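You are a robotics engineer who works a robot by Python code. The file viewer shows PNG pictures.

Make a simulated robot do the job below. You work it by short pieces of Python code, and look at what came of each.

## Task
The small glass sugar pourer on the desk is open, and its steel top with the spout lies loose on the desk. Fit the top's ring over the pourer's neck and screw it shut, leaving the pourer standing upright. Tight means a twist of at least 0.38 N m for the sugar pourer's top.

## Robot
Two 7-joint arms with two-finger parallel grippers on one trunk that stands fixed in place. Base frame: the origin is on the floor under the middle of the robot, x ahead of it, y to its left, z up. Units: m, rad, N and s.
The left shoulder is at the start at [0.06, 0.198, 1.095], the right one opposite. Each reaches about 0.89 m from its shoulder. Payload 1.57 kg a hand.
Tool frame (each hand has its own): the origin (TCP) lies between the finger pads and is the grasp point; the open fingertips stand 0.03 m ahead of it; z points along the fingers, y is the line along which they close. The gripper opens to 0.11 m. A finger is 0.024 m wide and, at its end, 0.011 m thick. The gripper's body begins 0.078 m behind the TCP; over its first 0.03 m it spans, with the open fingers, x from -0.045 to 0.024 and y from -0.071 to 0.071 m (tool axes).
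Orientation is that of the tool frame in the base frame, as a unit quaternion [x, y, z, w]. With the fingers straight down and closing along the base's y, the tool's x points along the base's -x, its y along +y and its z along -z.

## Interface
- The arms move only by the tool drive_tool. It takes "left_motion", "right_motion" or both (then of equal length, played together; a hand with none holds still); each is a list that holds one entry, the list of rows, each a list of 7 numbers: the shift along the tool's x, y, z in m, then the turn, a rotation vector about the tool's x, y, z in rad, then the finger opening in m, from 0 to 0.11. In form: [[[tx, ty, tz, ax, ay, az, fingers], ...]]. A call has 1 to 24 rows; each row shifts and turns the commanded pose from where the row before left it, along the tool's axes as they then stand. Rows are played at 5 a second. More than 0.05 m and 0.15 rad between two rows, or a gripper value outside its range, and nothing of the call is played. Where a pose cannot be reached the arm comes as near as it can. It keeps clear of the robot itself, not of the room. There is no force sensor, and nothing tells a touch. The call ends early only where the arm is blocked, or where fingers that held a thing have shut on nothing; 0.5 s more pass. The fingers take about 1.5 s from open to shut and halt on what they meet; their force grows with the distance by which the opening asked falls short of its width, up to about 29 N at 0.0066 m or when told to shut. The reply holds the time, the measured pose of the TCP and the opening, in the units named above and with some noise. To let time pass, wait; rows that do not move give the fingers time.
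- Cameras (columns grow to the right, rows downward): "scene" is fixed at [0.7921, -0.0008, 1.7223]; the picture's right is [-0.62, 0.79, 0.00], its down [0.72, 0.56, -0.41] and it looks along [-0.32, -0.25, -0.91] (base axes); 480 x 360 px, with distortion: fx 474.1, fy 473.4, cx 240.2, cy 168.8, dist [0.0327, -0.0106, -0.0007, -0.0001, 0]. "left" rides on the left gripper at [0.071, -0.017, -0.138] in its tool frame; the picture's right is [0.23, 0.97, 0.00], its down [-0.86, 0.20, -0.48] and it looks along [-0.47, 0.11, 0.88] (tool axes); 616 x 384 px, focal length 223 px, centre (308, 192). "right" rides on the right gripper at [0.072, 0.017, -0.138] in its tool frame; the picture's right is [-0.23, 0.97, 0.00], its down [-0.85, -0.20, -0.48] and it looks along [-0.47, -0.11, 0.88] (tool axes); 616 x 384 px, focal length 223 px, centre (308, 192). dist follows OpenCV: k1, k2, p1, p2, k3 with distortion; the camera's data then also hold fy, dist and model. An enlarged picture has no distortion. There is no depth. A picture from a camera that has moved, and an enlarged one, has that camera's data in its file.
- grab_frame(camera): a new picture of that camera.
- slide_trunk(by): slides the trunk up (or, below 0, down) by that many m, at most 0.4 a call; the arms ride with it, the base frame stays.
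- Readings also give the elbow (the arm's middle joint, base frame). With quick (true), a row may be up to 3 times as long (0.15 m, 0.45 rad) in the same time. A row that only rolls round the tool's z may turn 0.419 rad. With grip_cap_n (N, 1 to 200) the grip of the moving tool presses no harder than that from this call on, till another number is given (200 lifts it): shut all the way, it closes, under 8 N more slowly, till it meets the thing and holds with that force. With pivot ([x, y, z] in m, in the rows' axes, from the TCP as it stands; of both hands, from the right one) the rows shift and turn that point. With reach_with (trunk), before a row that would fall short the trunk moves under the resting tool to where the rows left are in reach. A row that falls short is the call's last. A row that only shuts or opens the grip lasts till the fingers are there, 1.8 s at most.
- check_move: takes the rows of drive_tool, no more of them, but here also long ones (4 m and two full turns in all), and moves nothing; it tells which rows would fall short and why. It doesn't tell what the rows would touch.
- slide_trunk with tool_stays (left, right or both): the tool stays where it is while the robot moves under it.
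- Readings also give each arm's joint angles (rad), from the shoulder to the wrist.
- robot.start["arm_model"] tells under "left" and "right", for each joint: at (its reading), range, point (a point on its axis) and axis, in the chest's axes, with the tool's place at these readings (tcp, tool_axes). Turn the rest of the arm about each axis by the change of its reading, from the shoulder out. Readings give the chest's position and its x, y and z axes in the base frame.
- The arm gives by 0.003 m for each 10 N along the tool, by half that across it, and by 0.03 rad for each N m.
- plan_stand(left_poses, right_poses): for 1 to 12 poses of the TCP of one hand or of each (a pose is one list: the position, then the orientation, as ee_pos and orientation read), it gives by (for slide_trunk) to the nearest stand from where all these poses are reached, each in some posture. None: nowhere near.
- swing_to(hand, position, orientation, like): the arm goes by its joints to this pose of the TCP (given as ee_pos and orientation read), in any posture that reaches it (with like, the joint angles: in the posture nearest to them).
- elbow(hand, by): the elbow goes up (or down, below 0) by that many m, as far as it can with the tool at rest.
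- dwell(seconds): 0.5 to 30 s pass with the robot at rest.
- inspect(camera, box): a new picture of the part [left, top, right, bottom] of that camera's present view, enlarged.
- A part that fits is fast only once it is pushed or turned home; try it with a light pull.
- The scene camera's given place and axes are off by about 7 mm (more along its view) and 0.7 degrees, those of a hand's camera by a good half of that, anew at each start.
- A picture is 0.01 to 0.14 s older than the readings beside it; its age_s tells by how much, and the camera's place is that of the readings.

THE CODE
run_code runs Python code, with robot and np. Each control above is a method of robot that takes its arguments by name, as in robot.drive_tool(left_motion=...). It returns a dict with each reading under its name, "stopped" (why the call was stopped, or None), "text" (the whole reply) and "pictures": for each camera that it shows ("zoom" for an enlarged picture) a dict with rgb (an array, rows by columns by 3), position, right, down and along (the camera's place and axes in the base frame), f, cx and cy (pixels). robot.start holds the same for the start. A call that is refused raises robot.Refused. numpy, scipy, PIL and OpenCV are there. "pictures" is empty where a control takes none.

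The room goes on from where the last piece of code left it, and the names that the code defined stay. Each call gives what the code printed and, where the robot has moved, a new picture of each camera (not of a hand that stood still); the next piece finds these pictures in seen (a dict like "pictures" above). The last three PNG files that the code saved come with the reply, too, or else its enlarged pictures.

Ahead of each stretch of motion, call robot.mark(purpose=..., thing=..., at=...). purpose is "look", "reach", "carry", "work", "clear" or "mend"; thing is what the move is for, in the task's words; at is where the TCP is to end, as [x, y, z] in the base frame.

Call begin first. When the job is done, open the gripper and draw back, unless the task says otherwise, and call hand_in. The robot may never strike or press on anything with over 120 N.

Request:
begin()

```text
The code runs in /workdir/runs/start0.
t: 0.0
left_ee_pos: [0.4555, 0.0743, 1.1316]
left_orientation: [0.0, 1.0, 0.0, 0.0]
left_grip_width: 0.11
left_joint angles: [-1.042, 0.333, -0.681, 1.602, -0.119, 1.408, 0.403]
left_elbow: [0.1444, 0.2036, 1.3942]
right_ee_pos: [0.3541, -0.2959, 1.0849]
right_orientation: [0.0, 1.0, 0.0, -0.001]
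right_grip_width: 0.11
right_joint angles: [0.766, -0.305, 0.6, 2.082, -0.183, 1.253, -0.131]
right_elbow: [0.0287, -0.2475, 1.3988]
trunk travel left (down, up): [-0.543, 0.047]
chest position: [0.0022, 0.0003, 1.0947]
chest axes: [[1.0, 0.0, -0.001], [0.0, 1.0, 0.0005], [0.001, -0.0005, 1.0]]
at 0 s; pictures: scene, right, left
```

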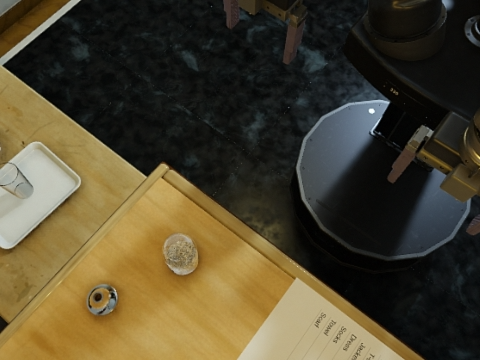

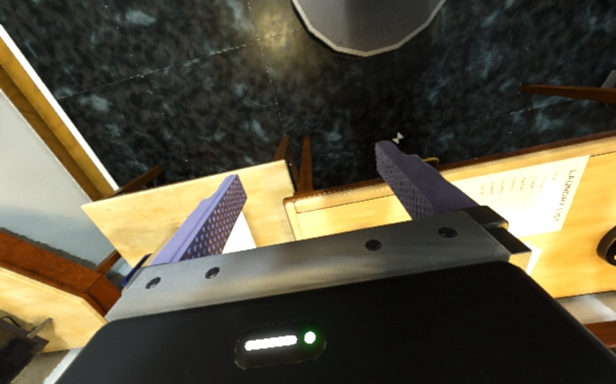

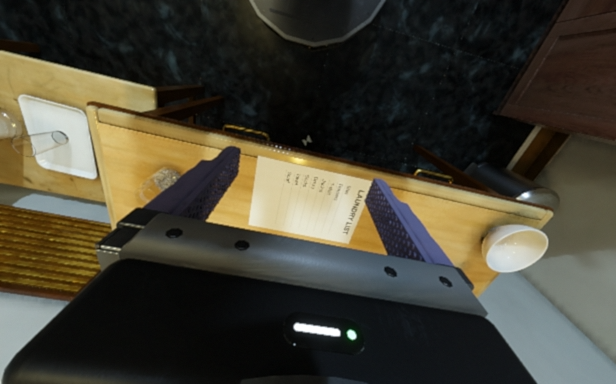

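```python
from PIL import Image
import json
s=robot.start
print(s.keys())
for k,v in s.items():
    if k not in('pictures','text'): print(k,v)
for c,p in s['pictures'].items():
    print(c,{k:v for k,v in p.items() if k!='rgb'})
r=robot.inspect(camera='scene',box=[70,215,220,335]); z1=r['pictures']['zoom']
print({k:v for k,v in z1.items() if k!='rgb'}, z1['rgb'].shape)
r=robot.inspect(camera='scene',box=[150,225,212,285]); z2=r['pictures']['zoom']
r=robot.inspect(camera='scene',box=[72,270,132,330]); z3=r['pictures']['zoom']
```

```text
dict_keys(['stopped', 'text', 't', 'left_ee_pos', 'left_orientation', 'left_grip_width', 'left_joint angles', 'left_elbow', 'right_ee_pos', 'right_orientation', 'right_grip_width', 'right_joint angles', 'right_elbow', 'trunk travel left (down, up)', 'chest position', 'chest axes', 'pictures', 'arm_model'])
stopped None
t 0.0
left_ee_pos [0.4555, 0.0743, 1.1316]
left_orientation [0.0, 1.0, 0.0, 0.0]
left_grip_width 0.11
left_joint angles [-1.042, 0.333, -0.681, 1.602, -0.119, 1.408, 0.403]
left_elbow [0.1444, 0.2036, 1.3942]
right_ee_pos [0.3541, -0.2959, 1.0849]
right_orientation [0.0, 1.0, 0.0, -0.001]
right_grip_width 0.11
right_joint angles [0.766, -0.305, 0.6, 2.082, -0.183, 1.253, -0.131]
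right_elbow [0.0287, -0.2475, 1.3988]
trunk travel left (down, up) [-0.543, 0.047]
chest position [0.0022, 0.0003, 1.0947]
chest axes [[1.0, 0.0, -0.001], [0.0, 1.0, 0.0005], [0.001, -0.0005, 1.0]]
arm_model {'left': {'at': [-1.04231, 0.33353, -0.68103, 1.60256, -0.11886, 1.40796, 0.4023], 'range': [[-2.25147, 2.25147], [-1.46608, 2.05949], [-2.56563, 2.56563], [0.03491, 2.56563], [-2.86234, 2.86234], [-1.41372, 1.41372], [-3.00197, 3.00197]], 'point': [[0.0591, 0.1439, -0.1503], [0.0589, 0.1989, 0.0002], [0.0741, 0.2044, 0.0912], [0.1424, 0.2032, 0.2988], [0.2467, 0.1635, 0.317], [0.4537, 0.0755, 0.2804], [0.4538, 0.0754, 0.2104]], 'axis': [[-0.0009, 0.3433, 0.9392], [0.8638, 0.4736, -0.1723], [-0.1641, -0.0589, -0.9847], [0.3711, 0.9212, -0.117], [-0.9083, 0.3863, 0.1605], [0.3913, 0.9202, 0.0001], [-0.0016, 0.0005, 1.0]], 'slides': [False, False, False, False, False, False, False], 'tcp': [0.4541, 0.0754, 0.0374], 'tool_axes': [[-1.0, -0.0002, -0.0016], [-0.0002, 1.0, -0.0005], [0.0016, -0.0005, -1.0]]}, 'right': {'at': [0.7669, -0.30473, 0.60127, 2.08165, -0.18274, 1.25367, -0.1302], 'range': [[-2.25147, 2.25147], [-1.46608, 2.05949], [-2.56563, 2.56563], [0.03491, 2.56563], [-2.86234, 2.86234], [-1.41372, 1.41372], [-3.00197, 3.00197]], 'point': [[0.0591, -0.143, -0.1502], [0.0589, -0.1979, 0.0004], [0.0388, -0.21, 0.0898], [0.0267, -0.2461, 0.305], [0.1378, -0.2672, 0.3055], [0.3525, -0.2953, 0.2347], [0.3525, -0.2954, 0.1647]], 'axis': [[0.0009, 0.3425, -0.9395], [0.6937, 0.6765, 0.2473], [-0.217, -0.1311, 0.9673], [0.1836, 0.9678, 0.1723], [0.9425, -0.1234, -0.3107], [0.1298, 0.9915, -0.0003], [0.0011, -0.0005, -1.0]], 'slides': [False, False, False, False, False, False, False], 'tcp': [0.3527, -0.2954, -0.0083], 'tool_axes': [[-1.0, 0.0, -0.0011], [0.0, 1.0, -0.0005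], [0.0011, -0.0005, -1.0]]}}
scene {'position': array([ 7.9210e-01, -8.0000e-04,  1.7223e+00]), 'right': array([-0.6156,  0.788 ,  0.    ]), 'down': array([ 0.7192,  0.5618, -0.4088]), 'along': array([-0.3222, -0.2517, -0.9126]), 'f': 474.1, 'cx': 240.2, 'cy': 168.8, 'fy': 473.4, 'dist': array([ 0.0327, -0.0106, -0.0007, -0.0001,  0.    ]), 'model': 'radial', 'age_s': 0.073}
right {'position': array([ 0.2837, -0.2797,  1.2243]), 'right': array([2.265e-01, 9.740e-01, 5.000e-04]), 'down': array([ 0.855 , -0.1991,  0.479 ]), 'along': array([ 0.4667, -0.1081, -0.8778]), 'f': 222.8, 'cx': 308.0, 'cy': 192.0, 'age_s': 0.079}
left {'position': array([0.3857, 0.057 , 1.2695]), 'right': array([-2.276e-01,  9.738e-01,  4.000e-04]), 'down': array([0.8555, 0.1997, 0.4777]), 'along': array([ 0.4652,  0.109 , -0.8784]), 'f': 222.8, 'cx': 308.0, 'cy': 192.0, 'age_s': 0.08}
{'position': array([ 7.9210e-01, -8.0000e-04,  1.7223e+00]), 'right': array([-0.6156,  0.788 ,  0.    ]), 'down': array([ 0.7192,  0.5618, -0.4088]), 'along': array([-0.3222, -0.2517, -0.9126]), 'f': 1418.8, 'cx': 523.6, 'cy': -138.2, 'age_s': 0.073} (358, 480, 3)
at 0 s; pictures: 002_zoom.png, 003_zoom.png, 004_zoom.png
```

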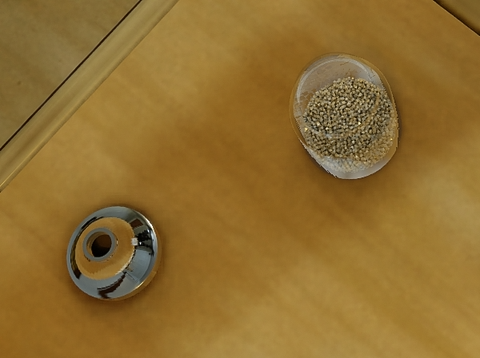

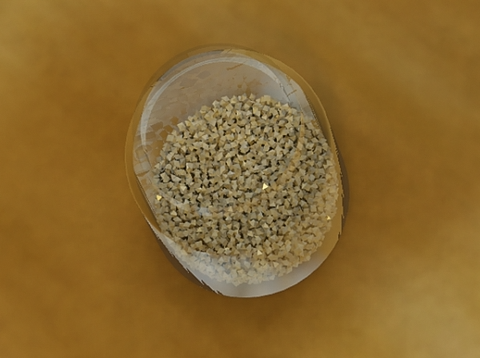

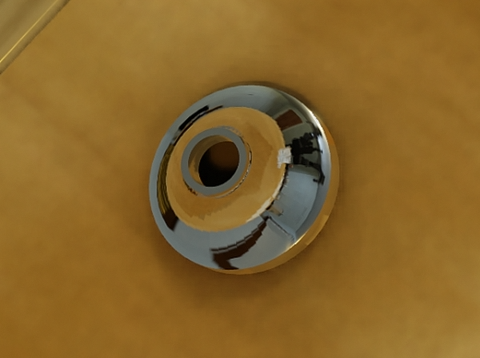

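```python
import cv2
Z={}
def insp(cam,box,name=None):
    r=robot.inspect(camera=cam,box=list(box)); z=r['pictures']['zoom']
    if name: Z[name]=z
    return z
Z['s_both']=z1;Z['s_jar']=z2;Z['s_top']=z3
a=insp('left',[70,90,262,240],'l1')
b=insp('left',[230,135,400,255],'l2')
c=insp('right',[440,130,616,260],'r1')
for z in (a,b,c): print(z['rgb'].shape,z['f'],z['cx'],z['cy'])
```

```text
(384, 616, 3) 570.3 671.5 261.1
(384, 616, 3) 712.9 285.6 182.4
(384, 616, 3) 658.0 -293.8 183.1
at 0 s; pictures: 005_zoom.png, 006_zoom.png, 007_zoom.png
```

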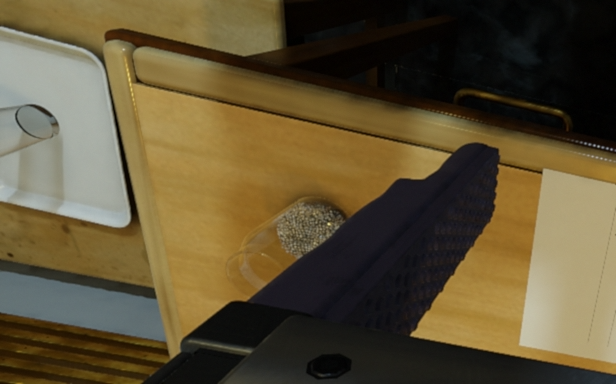

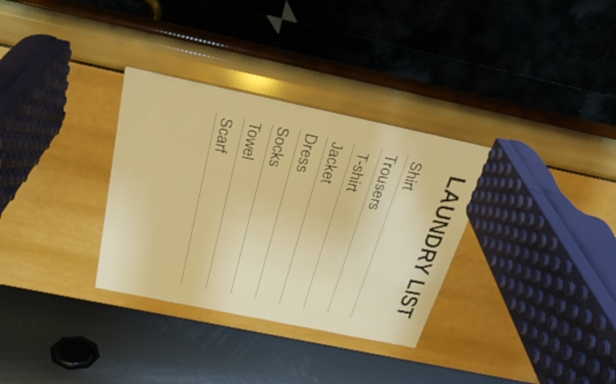

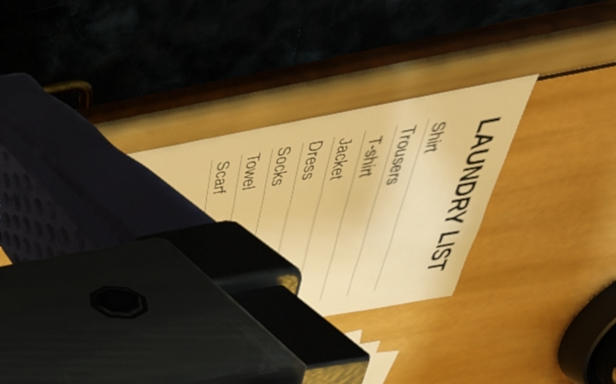

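```python
a=insp('scene',[270,265,390,355],'s_paper')
b=insp('scene',[125,150,205,210],'s_corner')
c=insp('right',[250,170,350,232],'r_corner')
for z in (a,b,c): print(z['rgb'].shape,z['f'],z['cx'],z['cy'])
```

```text
(358, 480, 3) 1894.5 -117.5 -383.9
(358, 480, 3) 2829.5 688.1 112.2
(384, 616, 3) 1372.2 357.3 136.6
at 0 s; pictures: 008_zoom.png, 009_zoom.png, 010_zoom.png
```

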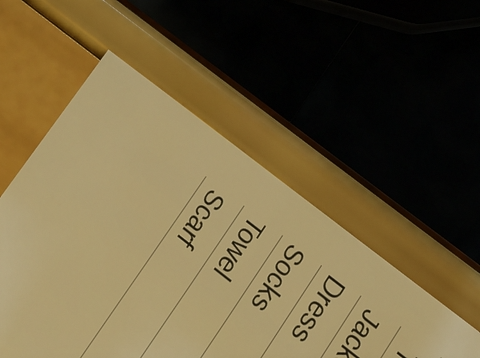

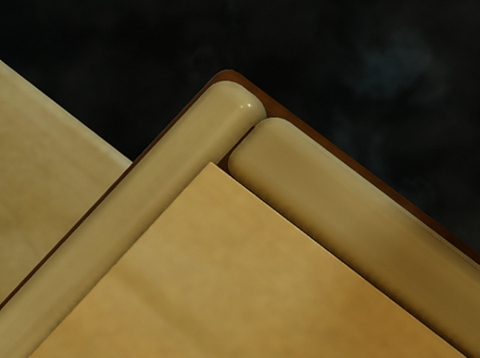

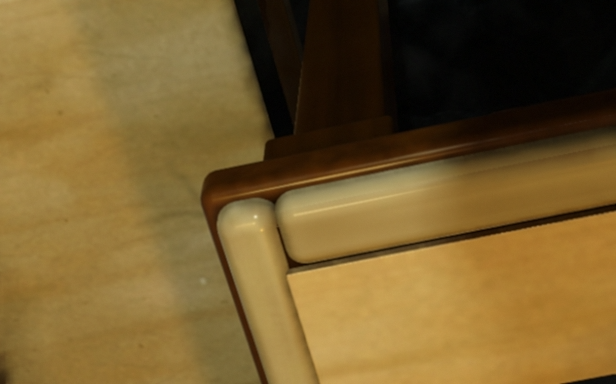

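```python
def ray(p,u,v):
    d=p['right']*(u-p['cx'])/p['f']+p['down']*(v-p['cy'])/p.get('fy',p['f'])+p['along']
    return np.array(p['position']),d/np.linalg.norm(d)
def tri(obs):
    A=np.zeros((3,3));b=np.zeros(3);R=[]
    for p,u,v in obs:
        o,d=ray(p,u,v);M=np.eye(3)-np.outer(d,d);A+=M;b+=M@o;R.append((o,M))
    x=np.linalg.solve(A,b)
    return x,[round(float(np.linalg.norm(M@(x-o))),4) for o,M in R]
def onz(p,u,v,z):
    o,d=ray(p,u,v);return o+d*(z-o[2])/d[2]
def proj(p,X):
    X=np.atleast_2d(X)-p['position']
    zz=X@p['along']
    return np.stack([p['cx']+p['f']*(X@p['right'])/zz,p['cy']+p.get('fy',p['f'])*(X@p['down'])/zz],-1)
np.set_printoptions(precision=4,suppress=True)
print('corner',tri([(Z['s_corner'],211,162),(Z['r_corner'],288,274),(Z['l1'],133,83)]))
print('paper corner',tri([(Z['s_paper'],108,50),(Z['l2'],125.5,67)]))
print('Scarf line',tri([(Z['s_paper'],206,177),(Z['l2'],218,113),(Z['r1'],212,160)]))
print('S scarf',tri([(Z['s_paper'],213,199),(Z['l2'],226,123),(Z['r1'],223,166)]))
print('D',tri([(Z['s_paper'],333,286),(Z['l2'],311,139),(Z['r1'],316,146)]))
print('paper c2',tri([(Z['l2'],416,347),(Z['r1'],452,296)]))
for z in (.74,.75,.76,.77):
    print(z,onz(Z['s_jar'],258,215,z),onz(Z['s_top'],249,180,z), onz(Z['l1'],313,222,z))
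```

```text
corner (array([ 0.5838, -0.3797,  0.7665]), [0.0107, 0.0025, 0.0092])
paper corner (array([ 0.5776, -0.0219,  0.7814]), [0.0064, 0.0064])
Scarf line (array([0.597 , 0.0498, 0.7721]), [0.0057, 0.0078, 0.0037])
S scarf (array([0.6034, 0.0577, 0.7733]), [0.0052, 0.0072, 0.0035])
D (array([0.6012, 0.1239, 0.774 ]), [0.0044, 0.0068, 0.0039])
paper c2 (array([0.7893, 0.2757, 0.766 ]), [0.0029, 0.0029])
0.74 [ 0.6837 -0.234   0.74  ] [ 0.843  -0.3098  0.74  ] [ 0.705  -0.2433  0.74  ]
0.75 [ 0.6848 -0.2317  0.75  ] [ 0.8424 -0.3066  0.75  ] [ 0.699  -0.2376  0.75  ]
0.76 [ 0.6859 -0.2293  0.76  ] [ 0.8419 -0.3035  0.76  ] [ 0.693  -0.2319  0.76  ]
0.77 [ 0.687  -0.2269  0.77  ] [ 0.8414 -0.3003  0.77  ] [ 0.6869 -0.2263  0.77  ]
at 0 s; pictures: none, as the robot has not moved
```

```python
from scipy.spatial.transform import Rotation as Rot, Slerp
from scipy.optimize import least_squares
AM=s['arm_model']
def fk(hand,q,chest=np.array([0.0022,0.0003,1.0947]),pts=False):
    m=AM[hand];R=np.eye(3);t=np.zeros(3);P=[]
    for i in range(7):
        a=np.array(m['axis'][i]);a=a/np.linalg.norm(a);p=np.array(m['point'][i])
        P.append(R@p+t+chest)
        Ri=Rot.from_rotvec(a*(q[i]-m['at'][i])).as_matrix()
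        t=R@(p-Ri@p)+t;R=R@Ri
    pos=R@np.array(m['tcp'])+t+chest;Rt=R@np.array(m['tool_axes']).T
    return (pos,Rt,np.array(P)) if pts else (pos,Rt)
def toolR(az,tilt,roll):
    # az: heading of fingers (deg), tilt: from straight down (deg), roll about tool z (deg); roll 0 = camera toward robot/below
    R0=np.diag([-1.,1,-1])
    return Rot.from_euler('z',az,degrees=True).as_matrix()@Rot.from_euler('y',-tilt,degrees=True).as_matrix()@R0@Rot.from_euler('z',roll,degrees=True).as_matrix()
def quat(R): return Rot.from_matrix(R).as_quat()
def pose(p,R): return [float(x) for x in list(p)+list(quat(R))]
print(toolR(0,40,0))
for h in('left','right'):
    P=np.array(AM[h]['point']);print(np.linalg.norm(P[3]-P[1]),np.linalg.norm(P[5]-P[3]),np.linalg.norm(np.array(AM[h]['tcp'])-P[5]))
    for q4 in (0.035,0.2,0.3,0.4,0.6,0.8):
        q=np.array(AM[h]['at']);q[3]=q4;_,_,PP=fk(h,q,pts=True);print(q4,np.linalg.norm(PP[5]-PP[1]))
print(Z['s_jar']['f'],Z['s_top']['f'])
for z in (.84,.86,.88,.9): print(z,onz(Z['s_jar'],222,132,z),onz(Z['l1'],255,268,z))
for z in (.79,.80,.81,.82): print(z,onz(Z['s_top'],215,161,z))
for t in (0,20,30,35,40,45,50):
    try:
        r=robot.plan_stand(right_poses=[pose([.841,-.30,.795],toolR(0,t,0))]);print(t,r['text'])
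    except robot.Refused as e: print(t,e)
for x in (.69,.67,.65):
    r=robot.plan_stand(right_poses=[pose([x,-.227,.89],toolR(0,0,0))]);print(x,r['text'])
```

```text
[[-0.766   0.      0.6428]
 [ 0.      1.      0.    ]
 [-0.6428  0.     -0.766 ]]
0.3100849883499684 0.33697706153386764 0.2430003497939869
0.035 0.6441839571431374
0.2 0.6470160460554815
0.3 0.6465941322750625
0.4 0.6445588712634904
0.6 0.6356728042472444
0.8 0.6204471167055294
0.3100665089944414 0.3369100325012599 0.24300010288063664
0.035 0.6440874964160288
0.2 0.6469290835060156
0.3 0.6465132055410554
0.4 0.6444841728145013
0.6 0.6356110762980544
0.8 0.6203989336791562
2829.5 2841.8
0.84 [ 0.6816 -0.2367  0.84  ] [ 0.7015 -0.2381  0.84  ]
0.86 [ 0.6841 -0.2314  0.86  ] [ 0.6868 -0.2244  0.86  ]
0.88 [ 0.6866 -0.226   0.88  ] [ 0.6721 -0.2106  0.88  ]
0.9 [ 0.6891 -0.2207  0.9   ] [ 0.6574 -0.1969  0.9   ]
0.79 [ 0.8428 -0.3068  0.79  ]
0.8 [ 0.8423 -0.3036  0.8   ]
0.81 [ 0.8417 -0.3003  0.81  ]
0.82 [ 0.8412 -0.297   0.82  ]
0 by: None
20 by: None
30 by: None
35 by: None
40 by: None
45 by: None
50 by: -0.1
0.69 by: None
0.67 by: 0.0
0.65 by: 0.0
at 0 s; pictures: scene
```

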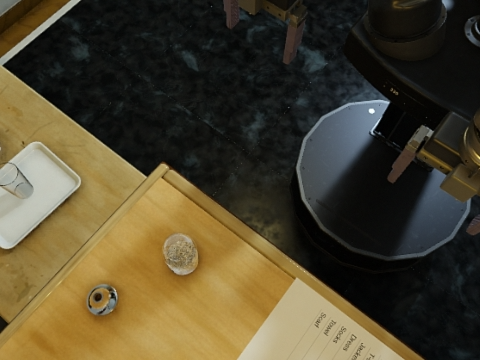

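```python
ST=dict(s)
def cur(hand):
    return np.array(ST[hand+'_ee_pos']),Rot.from_quat(ST[hand+'_orientation']).as_matrix()
def row(p0,R0,p1,R1,g):
    return [float(x) for x in list(R0.T@(np.array(p1)-p0))+list(Rot.from_matrix(R0.T@R1).as_rotvec())]+[float(g)]
def chk(hand,poses,g=0.11):
    p,R=cur(hand);rows=[]
    for p1,R1 in poses:
        rows.append(row(p,R,p1,R1,g));p,R=np.array(p1),R1
    r=robot.check_move(**{hand+'_motion':[rows]});return r['text']
for t in (35,40,45,50):
    print(t,chk('right',[([.78,-.30,.90],toolR(-7,t,0)),([.841,-.30,.79],toolR(-7,t,0))]))
for x in (.70,.69,.68):
    print(x,chk('right',[([x,-.227,.89],toolR(0,0,0))]))
for t in (40,43,46,48,50,55):
  for az in (-7,5,15):
    r=robot.plan_stand(right_poses=[pose([.841,-.30,.79],toolR(az,t,0))]);print(t,az,r['text'])
```

```text
35 right hand would fall short: row 2 (row 2: the arm is stretched; short by 0.014 m and 0.0 rad; the last pose is in reach with the trunk moved by -0.1 m; with reach_with the robot looks for a place from which the rows are in reach)
40 every row is in reach
45 every row is in reach
50 every row is in reach
0.7 every row is in reach
0.69 every row is in reach
0.68 every row is in reach
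40 -7 by: None
40 5 by: None
40 15 by: None
43 -7 by: None
43 5 by: None
43 15 by: None
46 -7 by: -0.1
46 5 by: None
46 15 by: None
48 -7 by: -0.1
48 5 by: -0.1
48 15 by: None
50 -7 by: -0.1
50 5 by: -0.1
50 15 by: None
55 -7 by: -0.1
55 5 by: -0.1
55 15 by: -0.1
at 0 s; pictures: scene
```

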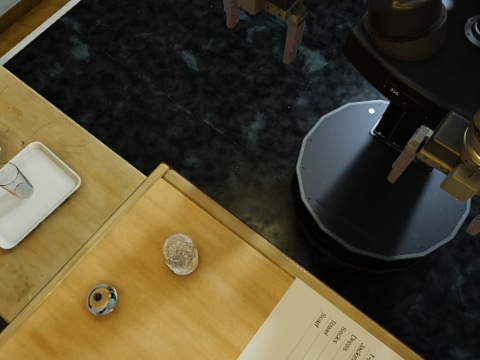

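```python
insp('scene',[360,100,480,250],'s_lh');insp('scene',[210,0,330,80],'s_rh')
def ik(hand,p,R,q0,chest=None,w=0.01):
    if chest is None: chest=np.array(ST['chest position'])
    rg=np.array(AM[hand]['range']);q0=np.clip(q0,rg[:,0]+1e-3,rg[:,1]-1e-3)
    def f(q):
        pp,RR=fk(hand,q,chest)
        return np.r_[(pp-p)*10,Rot.from_matrix(R.T@RR).as_rotvec()*2,w*(q-q0)]
    r=least_squares(f,q0,bounds=(rg[:,0],rg[:,1]));e=f(r.x)
    return r.x,np.linalg.norm(e[:3])/10,np.linalg.norm(e[3:6])/2
for az in (-45,-60,-75):
  for roll in (180,-180):
    q=np.array(ST['left_joint angles']);p0,_=cur('left');worst=0
    for u in np.linspace(0,1,16)[1:]:
        R=toolR(az*u,75*u,roll*u);pe=np.array([.687,-.227,.815])-0.1*toolR(az,75,roll)[:,2]
        q,e1,e2=ik('left',p0+(pe-p0)*u,R,q,chest=np.array([.002,0,1.02]));worst=max(worst,e2)
    q,e1,e2=ik('left',np.array([.687,-.227,.815]),R,q,chest=np.array([.002,0,1.02]))
    print(az,roll,q,round(e1,4),round(e2,4),round(worst,3),fk('left',q,np.array([.002,0,1.02]),True)[2][3])
    poses=[(p0+(pe-p0)*u,toolR(az*u,75*u,roll*u)) for u in np.linspace(0,1,13)[1:]]+[([.687,-.227,.815],R)]
    print('   ',chk('left',poses))
```

```text
-45 180 [-0.9646  1.5449 -0.8508  1.3503 -0.2969 -0.8175 -2.3558] 0.0 0.0 0.041 [ 0.2589 -0.0301  1.0873]
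    every row is in reach
-45 -180 [-0.0767  1.3603  0.465   1.3502 -0.3788 -0.4721  2.5603] 0.0 0.0 0.041 [0.3667 0.1729 1.065 ]
    every row is in reach
-60 180 [-0.3512  1.3277 -0.0743  1.189  -1.1118 -0.6427 -2.6297] 0.0 0.0 0.041 [0.3506 0.1153 1.0928]
    every row is in reach
-60 -180 [0.2446 1.6294 0.9877 1.1892 0.1982 0.046  1.3194] 0.0 0.0 0.041 [0.3655 0.2282 0.9696]
    every row is in reach
-75 180 [-0.0576  1.5032  0.4122  0.8455 -2.2308 -0.643  -2.0669] 0.0 0.0 0.15 [0.3691 0.1645 1.0202]
    left hand would fall short: row 11, 12, 13 (row 11: joint 7 at its end (1 is at the shoulder); short by 0.027 m and 0.262 rad; another posture of the arm reaches the last pose; with reach_with the robot looks for a place from which the rows are in reach)
-75 -180 [-0.3135  1.4711 -0.1646  0.8458  1.5587  0.8674  0.9601] 0.0 0.0 0.041 [0.3576 0.1128 1.047 ]
    every row is in reach
at 0 s; pictures: scene, 048_zoom.png, 049_zoom.png
```

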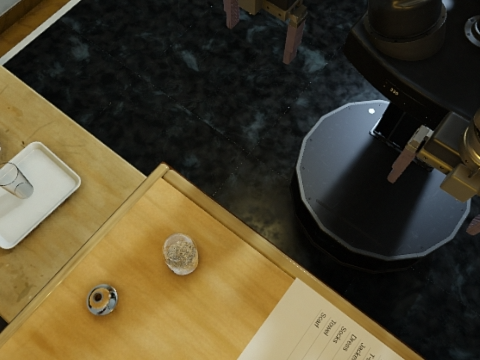

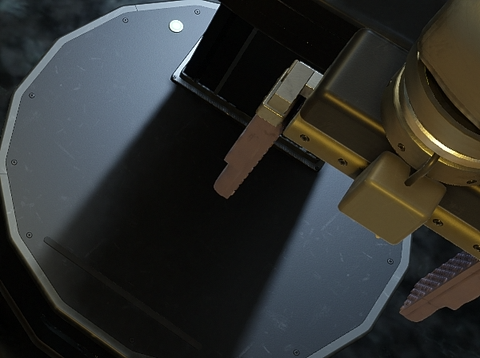

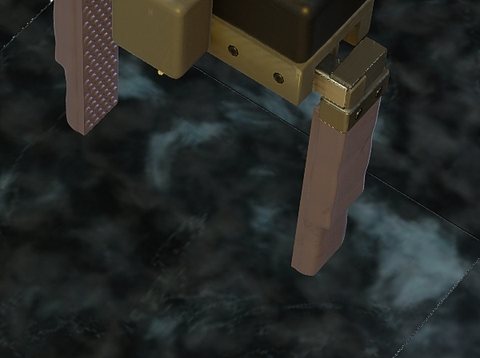

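```python
def upd(r):
    for k,v in r.items():
        if k not in('pictures',): ST[k]=v
    return r
def show():
    print('t',ST['t'],'stopped',ST['stopped'],'chest',ST['chest position'])
    for h in('left','right'):
        p,R=cur(h);e=Rot.from_matrix(R@CMD[h][1].T).as_rotvec()
        print(h,p,'dpos',p-CMD[h][0],'drot',e,'grip',ST[h+'_grip_width'],'q',ST[h+'_joint angles'],'elbow',ST[h+'_elbow'])
def mkrows(hand,poses):
    p,R=CMD[hand];rows=[]
    for p1,R1,g in poses:
        rows.append(row(p,R,p1,R1,g));p,R=np.array(p1,float),R1
    return rows
def check(**kw):
    a={h+'_motion':[mkrows(h,P)] for h,P in kw.items()}
    for k,v in a.items():
        v=np.array(v[0]);print(k,len(v),np.linalg.norm(v[:,:3],axis=1).max(),np.linalg.norm(v[:,3:6],axis=1).max())
    t=robot.check_move(**a)['text'];print(t);return 'every row is in reach' in t
def drive(left=None,right=None,**opt):
    a={}
    for h,P in(('left',left),('right',right)):
        if P: a[h+'_motion']=[mkrows(h,P)]
    r=upd(robot.drive_tool(**a,**opt))
    for h,P in(('left',left),('right',right)):
        if P: CMD[h]=(np.array(P[-1][0],float),P[-1][1])
    if r['stopped']: print('STOPPED',r['text'])
    return r
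def ease(n,a=0.25):
    t=(np.arange(n)+0.5)/n;v=np.minimum(1,np.minimum(t,1-t)/a);return np.cumsum(v)/v.sum()
def bez(P,u):
    P=[np.array(x,float) for x in P]
    while len(P)>1: P=[P[i]*(1-u)+P[i+1]*u for i in range(len(P)-1)]
    return P[0]
def path(hand,pts,R1,n,g0,g1=None,rot=(0,1),a=0.25):
    p0,R0=CMD[hand];rv=Rot.from_matrix(R0.T@R1).as_rotvec();g1=g0 if g1 is None else g1
    out=[]
    for u in ease(n,a):
        w=np.clip((u-rot[0])/(rot[1]-rot[0]),0,1)
        out.append((bez([p0]+list(pts),u),R0@Rot.from_rotvec(rv*w).as_matrix(),g0+(g1-g0)*u))
    return out
RL=toolR(-60,75,180);RR=toolR(20,45,0)
JAR=np.array([.687,-.227]);TOP=np.array([.841,-.30])
preL=np.r_[JAR,.815]-0.105*RL[:,2]
preR=np.array([.829,-.305,.803])-0.09*RR[:,2]
robot.mark(purpose='reach',thing='sugar pourer (left hand) and its steel top (right hand)',at=[float(x) for x in preR])
r=upd(robot.slide_trunk(by=-0.07))
CMD={h:cur(h) for h in('left','right')}
show()
PL=path('left',[preL-0.07*RL[:,2]+[0,0,.05],preL],RL,22,0.11,a=0.2)
PR=path('right',[[.66,-.36,1.0],preR],RR,22,0.11,0.095,a=0.2)
if check(left=PL,right=PR):
    r=drive(left=PL,right=PR);show()
```

```text
t 1.4 stopped None chest [0.0001, 0.0001, 1.0236]
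left [0.4562 0.0734 1.0617] dpos [0. 0. 0.] drot [0. 0. 0.] grip 0.11 q [-1.037, 0.333, -0.674, 1.6, -0.12, 1.41, 0.403] elbow [0.1451, 0.2007, 1.3214]
right [ 0.3558 -0.2962  1.0162] dpos [0. 0. 0.] drot [0. 0. 0.] grip 0.11 q [0.771, -0.305, 0.606, 2.079, -0.182, 1.257, -0.131] elbow [0.0295, -0.2449, 1.3285]
left_motion 22 0.027081980426362343 0.13187556098525416
right_motion 22 0.03231551318576663 0.04862651445087855
every row is in reach
t 7.0 stopped None chest [0.0026, -0.0016, 1.0242]
left [ 0.6347 -0.1384  0.8436] dpos [-0.0016  0.0008  0.0014] drot [-0.0024  0.0002 -0.0031] grip 0.11 q [-0.244, 1.028, -0.079, 1.655, 2.065, 0.784, 0.316] elbow [0.3356, 0.1801, 1.1652]
right [ 0.7663 -0.3262  0.8674] dpos [-0.0029  0.0006  0.0008] drot [-0.0044 -0.0036 -0.0007] grip 0.0971 q [0.684, 0.918, 0.693, 1.189, -0.607, 0.49, -0.463] elbow [0.2776, -0.3923, 1.131]
at 7 s; pictures: scene, right, left
```

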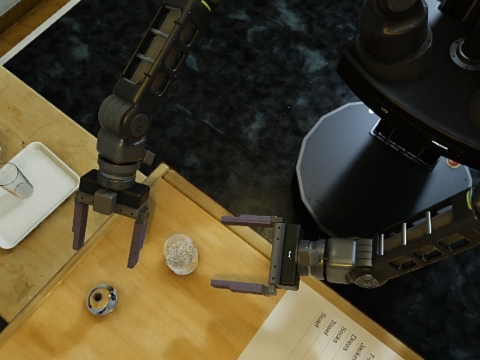

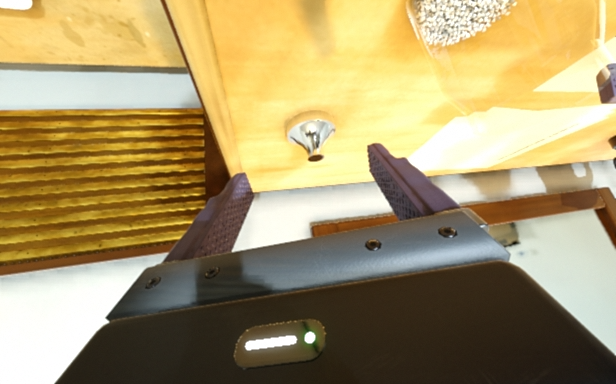

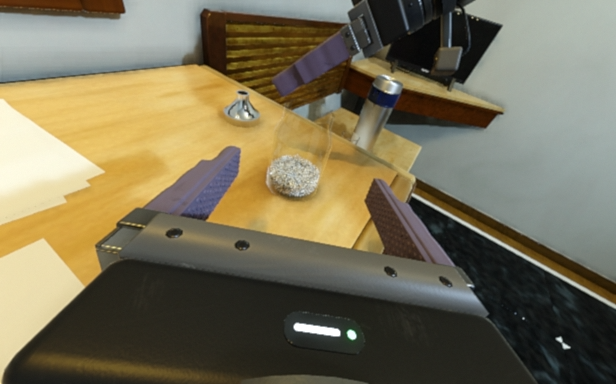

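```python
S1=dict(seen)
a=insp('left',[215,90,395,210],'l_jar')
b=insp('left',[192,78,294,142],'l_top')
c=insp('right',[260,103,362,167],'r_top')
```

```text
at 7 s; pictures: 061_zoom.png, 062_zoom.png, 063_zoom.png
```

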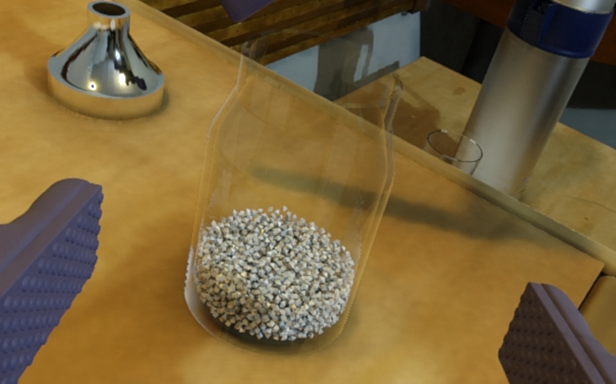

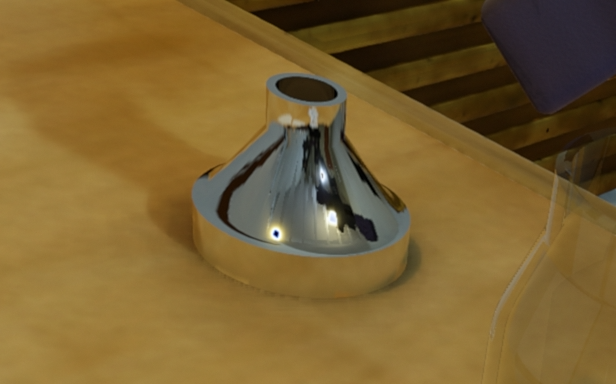

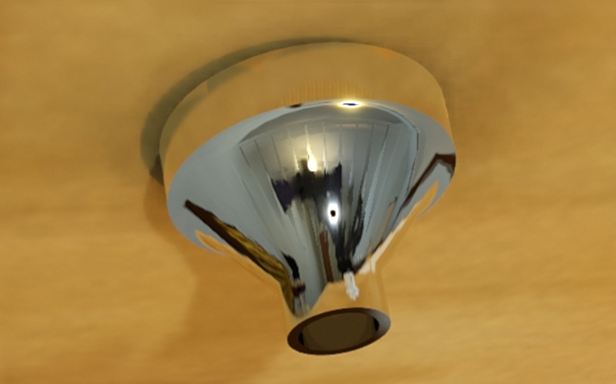

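```python
print('spout',tri([(Z['l_top'],306.5,89),(Z['r_top'],339,331),(Z['s_top'],215,161)]))
print('spout lr',tri([(Z['l_top'],306.5,89),(Z['r_top'],339,331)]))
print('spout sr',tri([(Z['s_top'],215,161),(Z['r_top'],339,331)]))
print('spout sl',tri([(Z['s_top'],215,161),(Z['l_top'],306.5,89)]))
a=insp('left',[260,85,362,149],'l_neck')
b=insp('right',[390,0,616,141],'r_jar')
c=insp('scene',[60,190,300,330],'s_f1')
```

```text
spout (array([ 0.8453, -0.2946,  0.803 ]), [0.0077, 0.0033, 0.0083])
spout lr (array([ 0.8506, -0.2907,  0.8001]), [0.0029, 0.0029])
spout sr (array([ 0.8404, -0.2974,  0.8098]), [0.0031, 0.0031])
spout sl (array([ 0.847 , -0.2984,  0.7976]), [0.0073, 0.0073])
at 7 s; pictures: 064_zoom.png, 065_zoom.png, 066_zoom.png
```

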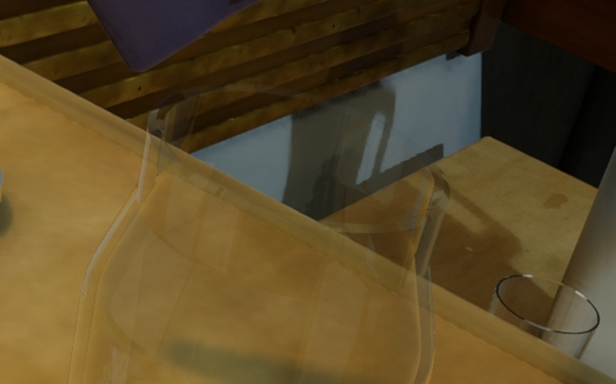

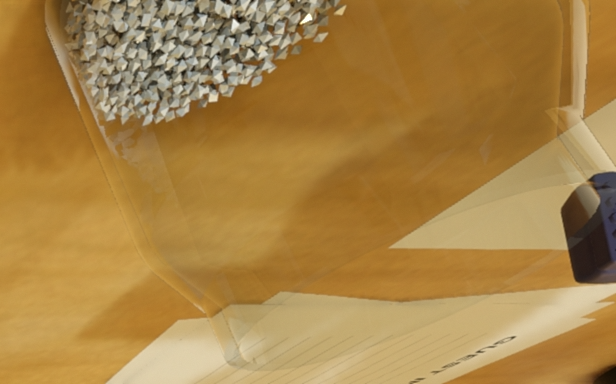

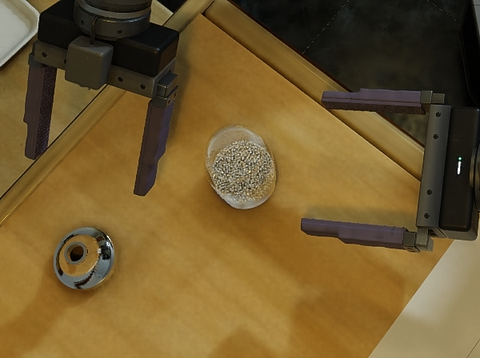

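```python
def zc(cam,u,v,name,k=6):
    W,H=(480,360) if cam=='scene' else (616,384)
    w,h=W/k,H/k;l=np.clip(u-w/2,0,W-w);t=np.clip(v-h/2,0,H-h)
    z=insp(cam,[int(round(l)),int(round(t)),int(round(l+w)),int(round(t+h))],name);z['cam']=cam;z['st']={k:ST[k] for k in ST if k.startswith(('left_','right_'))};return z
for n in('l1','l2','r1','r_corner','s_paper','s_corner','s_top','s_jar','s_both'):
    Z[n]['cam']={'l':'left','r':'right','s':'scene'}[n[0]];Z[n]['st']={k:s[k] for k in s if k.startswith(('left_','right_'))}
for n in('l_jar','l_top','r_top','l_neck','r_jar','s_f1'):
    Z[n]['cam']={'l':'left','r':'right','s':'scene'}[n[0]];Z[n]['st']={k:ST[k] for k in ST if k.startswith(('left_','right_'))}
def save(name,fn=None):
    Image.fromarray(Z[name]['rgb']).save((fn or name)+'.png')
zc('left',225,160,'l_fa');zc('left',385,195,'l_fb');zc('left',305,72,'l_rf')
zc('right',232,188,'r_fa');zc('right',385,158,'r_fb');zc('right',600,85,'r_lf')
zc('left',208,240,'l_sa');zc('left',418,277,'l_sb');zc('right',183,278,'r_sa');zc('right',410,240,'r_sb')
zc('scene',106,248,'s_rf');zc('scene',248,228,'s_lfa');zc('scene',245,278,'s_lfb');zc('left',400,185,'l_corner');zc('left',60,215,'l_paper',4)
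for n in 'l_sa l_sb r_sa r_sb s_rf s_lfa s_lfb l_corner l_paper r_fa r_fb r_lf l_fa l_fb l_rf'.split(): save(n)
import os;print(os.getcwd())
```

```text
/workdir/runs/start0
at 7 s; pictures: l_fa.png, l_fb.png, l_rf.png
```

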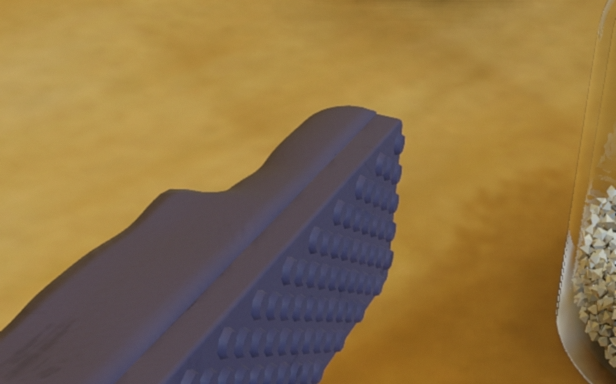

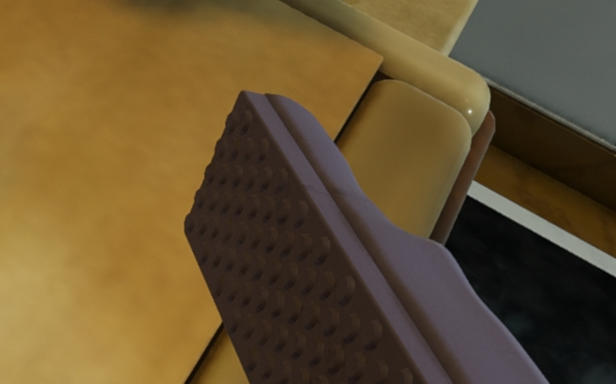

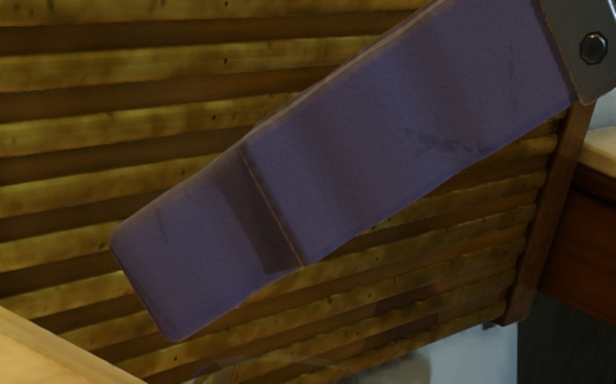

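View /workdir/runs/start0/r_fa.png

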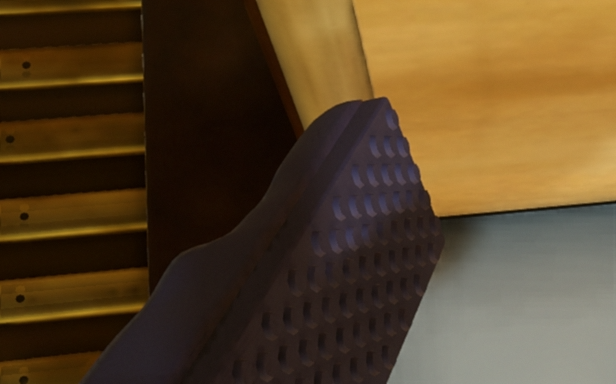

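View /workdir/runs/start0/r_fb.png

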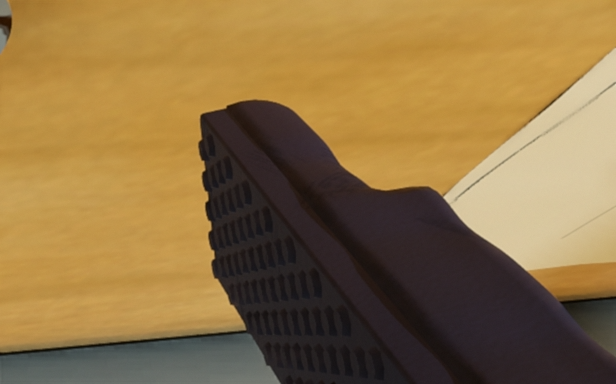

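View /workdir/runs/start0/r_lf.png

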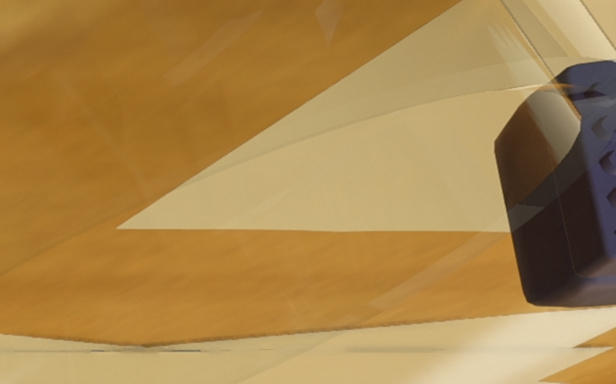

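View /workdir/runs/start0/l_sa.png

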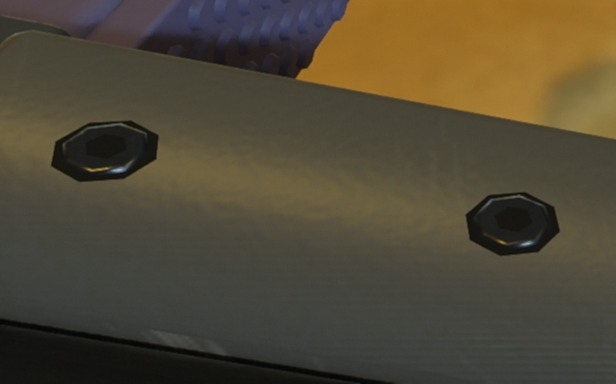

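View /workdir/runs/start0/l_sb.png

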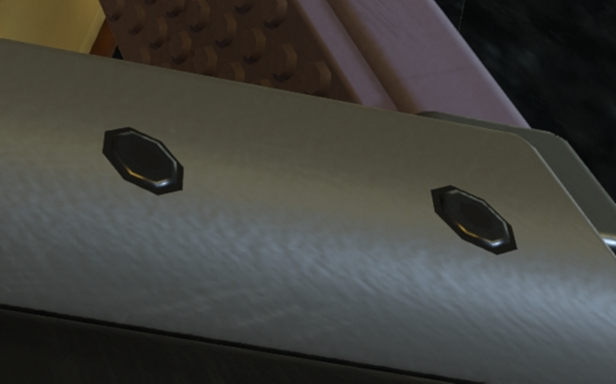

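View /workdir/runs/start0/r_sa.png

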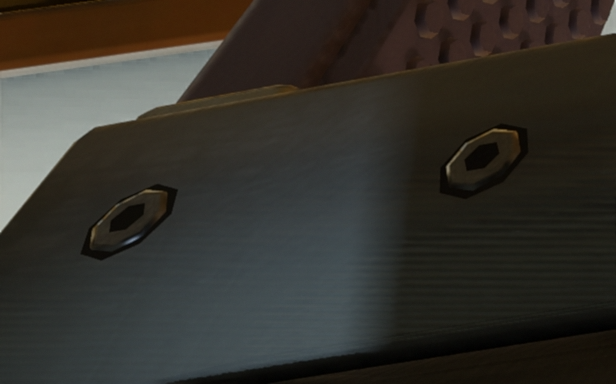

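View /workdir/runs/start0/r_sb.png

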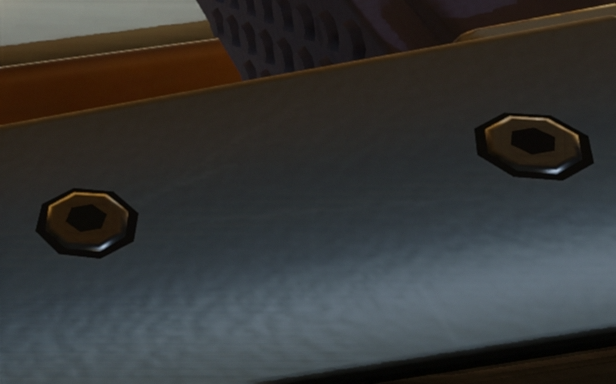

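View /workdir/runs/start0/s_rf.png

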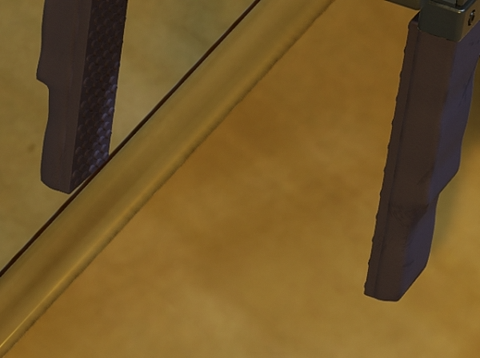

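View /workdir/runs/start0/s_lfa.png

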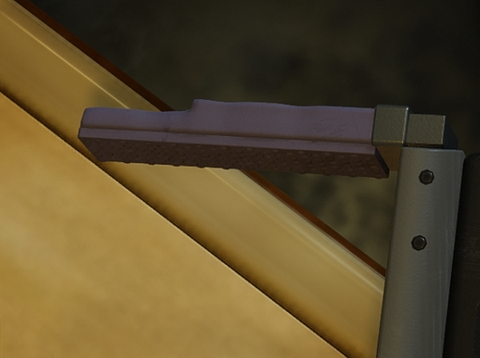

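View /workdir/runs/start0/s_lfb.png

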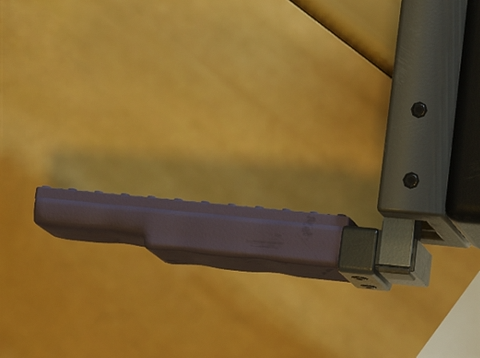

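View /workdir/runs/start0/l_paper.png

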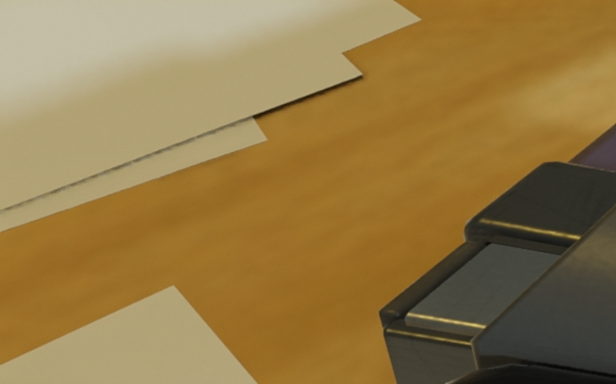

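```python
stat={
'corner':[('s_corner',211,162),('r_corner',288,274),('l1',133,83),('l_fb',383,57)],
'pc1':[('s_paper',108,50),('l2',125.5,67)],
'scl':[('s_paper',206,177),('l2',218,113),('r1',212,160)],
'S':[('s_paper',213,199),('l2',226,123),('r1',223,166)],
'D':[('s_paper',333,286),('l2',311,139),('r1',316,146)],
'pc2':[('l2',416,347),('r1',452,296)],
'pc3':[('l2',96,287),('l_paper',175,285),('r_lf',116,229)],
'spout':[('l_top',306.5,89),('r_top',339,331),('s_top',215,161)]}
gobs=[('l_fa','left','tip',1,-1,402,121),('l_fb','left','tip',1,1,242,90),('l_fb','left','tip',-1,1,184,229),
('r_fa','right','tip',1,-1,386,97),('r_fa','right','tip',-1,-1,444,235),('r_fb','right','tip',1,1,201,114),
('s_rf','right','tip',-1,-1,70,193),('s_rf','right','tip',1,-1,107,160),('s_rf','right','tip',-1,1,364,294),
('s_lfa','left','tip',1,1,78,137),('s_lfa','left','tip',-1,1,97,161),('s_lfb','left','tip',1,-1,36,188),
('s_lfa','left','so',1,1,426,177),('s_lfa','left','si',1,1,419,243),('s_lfb','left','si',1,-1,419,110),('s_lfb','left','so',1,-1,411,180),
('l_sa','left','so',1,-1,105,151),('l_sa','left','si',1,-1,513,223),('l_sb','left','si',1,1,143,161),('l_sb','left','so',1,1,473,220),
('r_sa','right','so',1,-1,129,222),('r_sa','right','si',1,-1,484,161),('r_sb','right','si',1,1,87,223),('r_sb','right','so',1,1,534,146),
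('l_rf','right','out',0,1,139,291)]
def stpose(st,h): return np.array(st[h+'_ee_pos']),Rot.from_quat(st[h+'_orientation']).as_matrix()
def corr(z,C):
    c=C[z['cam']];M=np.stack([z['right'],z['down'],z['along']],1)
    M2=M@Rot.from_rotvec(c[3:]).as_matrix()
    o=dict(z);o.update(position=z['position']+M@c[:3],right=M2[:,0],down=M2[:,1],along=M2[:,2]);return o
def gpt(G,kind,sx,sy,g):
    if kind=='tip': return np.array([sx*G[0],sy*(g/2+G[1]),G[2]])
    if kind=='out': return np.array([0,sy*(g/2+.008),G[2]])
    return np.array([G[3],sy*(G[4] if kind=='si' else G[5]),G[6]])
def BA(verbose=True):
    names=list(stat);G0=np.array([.011,.001,.03,.024,.025,.05,-.088]);Gs=np.array([.001,.001,.001,.004,.01,.01,.006])
    x0=np.r_[np.zeros(18),G0,np.concatenate([tri([(Z[n],u,v) for n,u,v in stat[k]])[0] for k in names])]
    def f(x,lab=False):
        C={'scene':x[:6],'left':x[6:12],'right':x[12:18]};G=x[18:25];X=x[25:].reshape(-1,3);res=[];L=[]
        def add(n,P,u,v,sig,l):
            z=corr(Z[n],C);d=(P-z['position'])@z['along'];e=(proj(z,P)[0]-[u,v])*d/z['f']
            res.append(e/np.hypot(sig,1.5*d/z['f']));L.append((l,n,np.round(e*1000,1)))
        for k,P in zip(names,X):
            for n,u,v in stat[k]: add(n,P,u,v,.0006,k)
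        for n,h,kind,sx,sy,u,v in gobs:
            st=Z[n]['st'];p,R=stpose(st,h)
            add(n,p+R@gpt(G,kind,sx,sy,st[h+'_grip_width']),u,v,.0015 if kind=='out' else .0005,kind)
        if lab: return L
        zs=np.array([X[names.index(k)][2] for k in('corner','pc1','scl','S','D','pc2','pc3')])
        return np.r_[np.concatenate(res),(zs-zs.mean())/.0007,x[:6]/[.006,.006,.012,.01,.01,.01],x[6:18]/np.tile([.003]*3+[.005]*3,2),(G-G0)/Gs]
    r=least_squares(f,x0,loss='soft_l1',x_scale=.001);x=r.x
    if verbose:
        for l in f(x,True): print(l)
    print('scene',x[:6],'\nleft',x[6:12],'\nright',x[12:18],'\nG',x[18:25])
    for k,P in zip(names,x[25:].reshape(-1,3)): print(k,P)
    return {'scene':x[:6],'left':x[6:12],'right':x[12:18]},x[18:25]
CAL,G=BA()
```

```text
('corner', 's_corner', array([0.2, 0.1]))
('corner', 'r_corner', array([-0.1, -0.2]))
('corner', 'l1', array([-0.3,  0.9]))
('corner', 'l_fb', array([ 0.1, -0.2]))
('pc1', 's_paper', array([-0.2, -0.1]))
('pc1', 'l2', array([ 0.3, -0.1]))
('scl', 's_paper', array([0.2, 0.1]))
('scl', 'l2', array([-0.5, -0.2]))
('scl', 'r1', array([0.1, 0.3]))
('S', 's_paper', array([0. , 0.1]))
('S', 'l2', array([ 0.2, -0.1]))
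('S', 'r1', array([-0.5, -0.1]))
('D', 's_paper', array([0.1, 0.2]))
('D', 'l2', array([ 0.1, -0.2]))
('D', 'r1', array([-0.5, -0.1]))
('pc2', 'l2', array([-0.3,  0.3]))
('pc2', 'r1', array([ 0.2, -0.3]))
('pc3', 'l2', array([-0.8,  0.2]))
('pc3', 'l_paper', array([-0.1,  0.1]))
('pc3', 'r_lf', array([0., 0.]))
('spout', 'l_top', array([ 0.2, -0. ]))
('spout', 'r_top', array([ 0.2, -0.1]))
('spout', 's_top', array([-0.2,  0.1]))
('tip', 'l_fa', array([ 0.2, -0.1]))
('tip', 'l_fb', array([-0., -0.]))
('tip', 'l_fb', array([ 0.3, -0.6]))
('tip', 'r_fa', array([0.3, 0.1]))
('tip', 'r_fa', array([0.1, 0.5]))
('tip', 'r_fb', array([0.2, 0.1]))
('tip', 's_rf', array([-0.1,  0.5]))
('tip', 's_rf', array([ 0.1, -0.2]))
('tip', 's_rf', array([ 0.4, -0. ]))
('tip', 's_lfa', array([-0.3, -0.1]))
('tip', 's_lfa', array([-0. , -0.7]))
('tip', 's_lfb', array([ 0.1, -0.4]))
('so', 's_lfa', array([0.1, 0.2]))
('si', 's_lfa', array([-0.1,  0.1]))
('si', 's_lfb', array([-0.1, -0. ]))
('so', 's_lfb', array([-0.2,  0.1]))
('so', 'l_sa', array([0. , 0.1]))
('si', 'l_sa', array([-0.1,  0.1]))
('si', 'l_sb', array([-0.1,  0.1]))
('so', 'l_sb', array([-0.1,  0.1]))
('so', 'r_sa', array([-0.2, -0.1]))
('si', 'r_sa', array([-0.2, -0.1]))
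('si', 'r_sb', array([-0.1, -0.1]))
('so', 'r_sb', array([ 0. , -0.1]))
('out', 'l_rf', array([ 0.7, -0.2]))
scene [-0.0018  0.0031  0.0017 -0.0109  0.0052 -0.0015] 
left [ 0.0021 -0.0014 -0.0058  0.0072  0.001  -0.0031] 
right [ 0.0015 -0.0003  0.0008 -0.001  -0.0021 -0.0004] 
G [ 0.0113  0.0008  0.029   0.0231  0.0251  0.0457 -0.0884]
corner [ 0.5862 -0.3786  0.7602]
pc1 [ 0.5804 -0.0182  0.7603]
scl [0.601  0.0556 0.7602]
S [0.6078 0.064  0.7604]
D [0.6057 0.1319 0.7604]
pc2 [0.7901 0.2795 0.7603]
pc3 [ 0.79   -0.0188  0.7602]
spout [ 0.8494 -0.2905  0.8041]
at 7 s; pictures: none, as the robot has not moved
```

```python
DESK=0.760
def cz(n): return corr(Z[n],CAL)
def circ(c,r,n=360,R=np.eye(3)):
    t=np.linspace(0,2*np.pi,n,endpoint=False);return np.array(c)+(R@np.stack([r*np.cos(t),r*np.sin(t),0*t])).T
def rad_at(n,u,v,c,z): return np.linalg.norm(onz(cz(n),u,v,z)[:2]-c)
def axdist(n,u,v,c):
    o,d=ray(cz(n),u,v);h=np.linalg.norm(d[:2]);t=(c-o[:2])@d[:2]/h**2;P=o+d*t
    return np.linalg.norm(P[:2]-c),P[2]
def cdist(n,u,v,c,r,R=np.eye(3)):
    z=cz(n);uv=proj(z,circ(c,r,1440,R)).astype(np.float32)
    return cv2.pointPolygonTest(uv,(float(u),float(v)),True)*((np.array(c)-z['position'])@z['along'])/z['f']
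def overlay(n,circs,fn=None,k=1):
    z=cz(n);im=cv2.resize(z['rgb'],None,fx=k,fy=k,interpolation=cv2.INTER_CUBIC).copy()
    for cc in circs:
        for u,v in proj(z,circ(cc[0],cc[1],60,cc[2] if len(cc)>2 else np.eye(3))):
            if abs(u)<5000 and abs(v)<5000: cv2.circle(im,(int(round(u*k)),int(round(v*k))),1,(255,0,0),-1)
    if fn: Image.fromarray(im).save(fn)
    return im
ringtop=[('l_top',191,193),('l_top',411,217),('l_top',330,257),('l_top',250,243),('r_top',166,200),('r_top',456,155),('r_top',340,99),('r_top',240,120),('r_top',420,111),('s_top',149,190),('s_top',245,84),('s_top',232,270)]
ringbot=[('l_top',320,298),('l_top',240,281),('r_top',330,42),('r_top',230,68),('r_top',400,55)]
def f(x): return [rad_at(n,u,v,x[:2],x[2])-x[3] for n,u,v in ringtop]+[rad_at(n,u,v,x[:2],x[4])-x[3] for n,u,v in ringbot]
r=least_squares(f,[.849,-.29,.773,.03,.76],x_scale=.001);print('top',r.x,r.fun*1000);T=r.x
body=[('l_jar',207,140),('l_jar',190,255),('l_jar',394,170),('l_jar',357,290),('r_jar',140,252),('r_jar',75,105),('r_jar',586,60),('s_jar',143,215),('s_jar',334,135)]
def f(x): return [axdist(n,u,v,x[:2])[0]-x[2] for n,u,v in body]
r=least_squares(f,[.69,-.22,.032],x_scale=.001);print('jar',r.x,r.fun*1000);J=r.x
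for n,u,v in body+[('l_neck',151,110),('l_neck',137,190),('l_neck',85,272),('l_neck',451,192),('l_neck',430,268),('l_neck',434,360),('r_jar',225,355),('r_jar',207,316)]: print(n,u,v,np.array(axdist(n,u,v,J[:2])))
```

```text
top [ 0.8497 -0.2907  0.772   0.0293  0.76  ] [ 0.1859  0.0686  0.2321 -0.0383  0.1766 -0.0993 -0.455   0.2747 -0.0384
 -0.1566  0.4883 -0.2618  0.4969  0.2381 -0.0797 -0.5615 -0.4704]
jar [ 0.6922 -0.2237  0.0325] [-0.2115  0.3566 -0.2623  1.386  -0.5626  0.5518 -2.8064 -0.244   1.7923]
l_jar 207 140 [0.0323 0.8266]
l_jar 190 255 [0.0329 0.7762]
l_jar 394 170 [0.0322 0.8333]
l_jar 357 290 [0.0339 0.7792]
r_jar 140 252 [0.0319 0.829 ]
r_jar 75 105 [0.033  0.7833]
r_jar 586 60 [0.0297 0.8412]
s_jar 143 215 [0.0323 0.8187]
s_jar 334 135 [0.0343 0.8041]
l_neck 151 110 [0.0253 0.8616]
l_neck 137 190 [0.0255 0.8475]
l_neck 85 272 [0.0324 0.8307]
l_neck 451 192 [0.0265 0.8615]
l_neck 430 268 [0.0271 0.8475]
l_neck 434 360 [0.033  0.8313]
r_jar 225 355 [0.0251 0.8594]
r_jar 207 316 [0.0253 0.8497]
at 7 s; pictures: none, as the robot has not moved
```

```python
JAR=np.array([.6917,-.2240]);TOP=T[:2].copy()
jc=lambda c:[(np.r_[c,.762],.033),(np.r_[c,.831],.033),(np.r_[c,.8475],.026),(np.r_[c,.862],.026)]
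overlay('l_jar',jc(JAR),'o1.png',2);overlay('s_jar',jc(JAR),'o2.png',2);overlay('r_jar',jc(JAR),'o3.png',2)
for i in range(3):
    r=robot.grab_frame(camera='left');print(r['text'],r['pictures']['left']['position'],r['pictures']['left']['along'])
```

```text
taken [ 0.5921 -0.0301  0.9472] [ 0.2693 -0.6848 -0.6772]
taken [ 0.5921 -0.0301  0.9472] [ 0.2693 -0.6848 -0.6772]
taken [ 0.5921 -0.0301  0.9472] [ 0.2693 -0.6848 -0.6772]
at 7 s; pictures: o1.png, o2.png, o3.png
```

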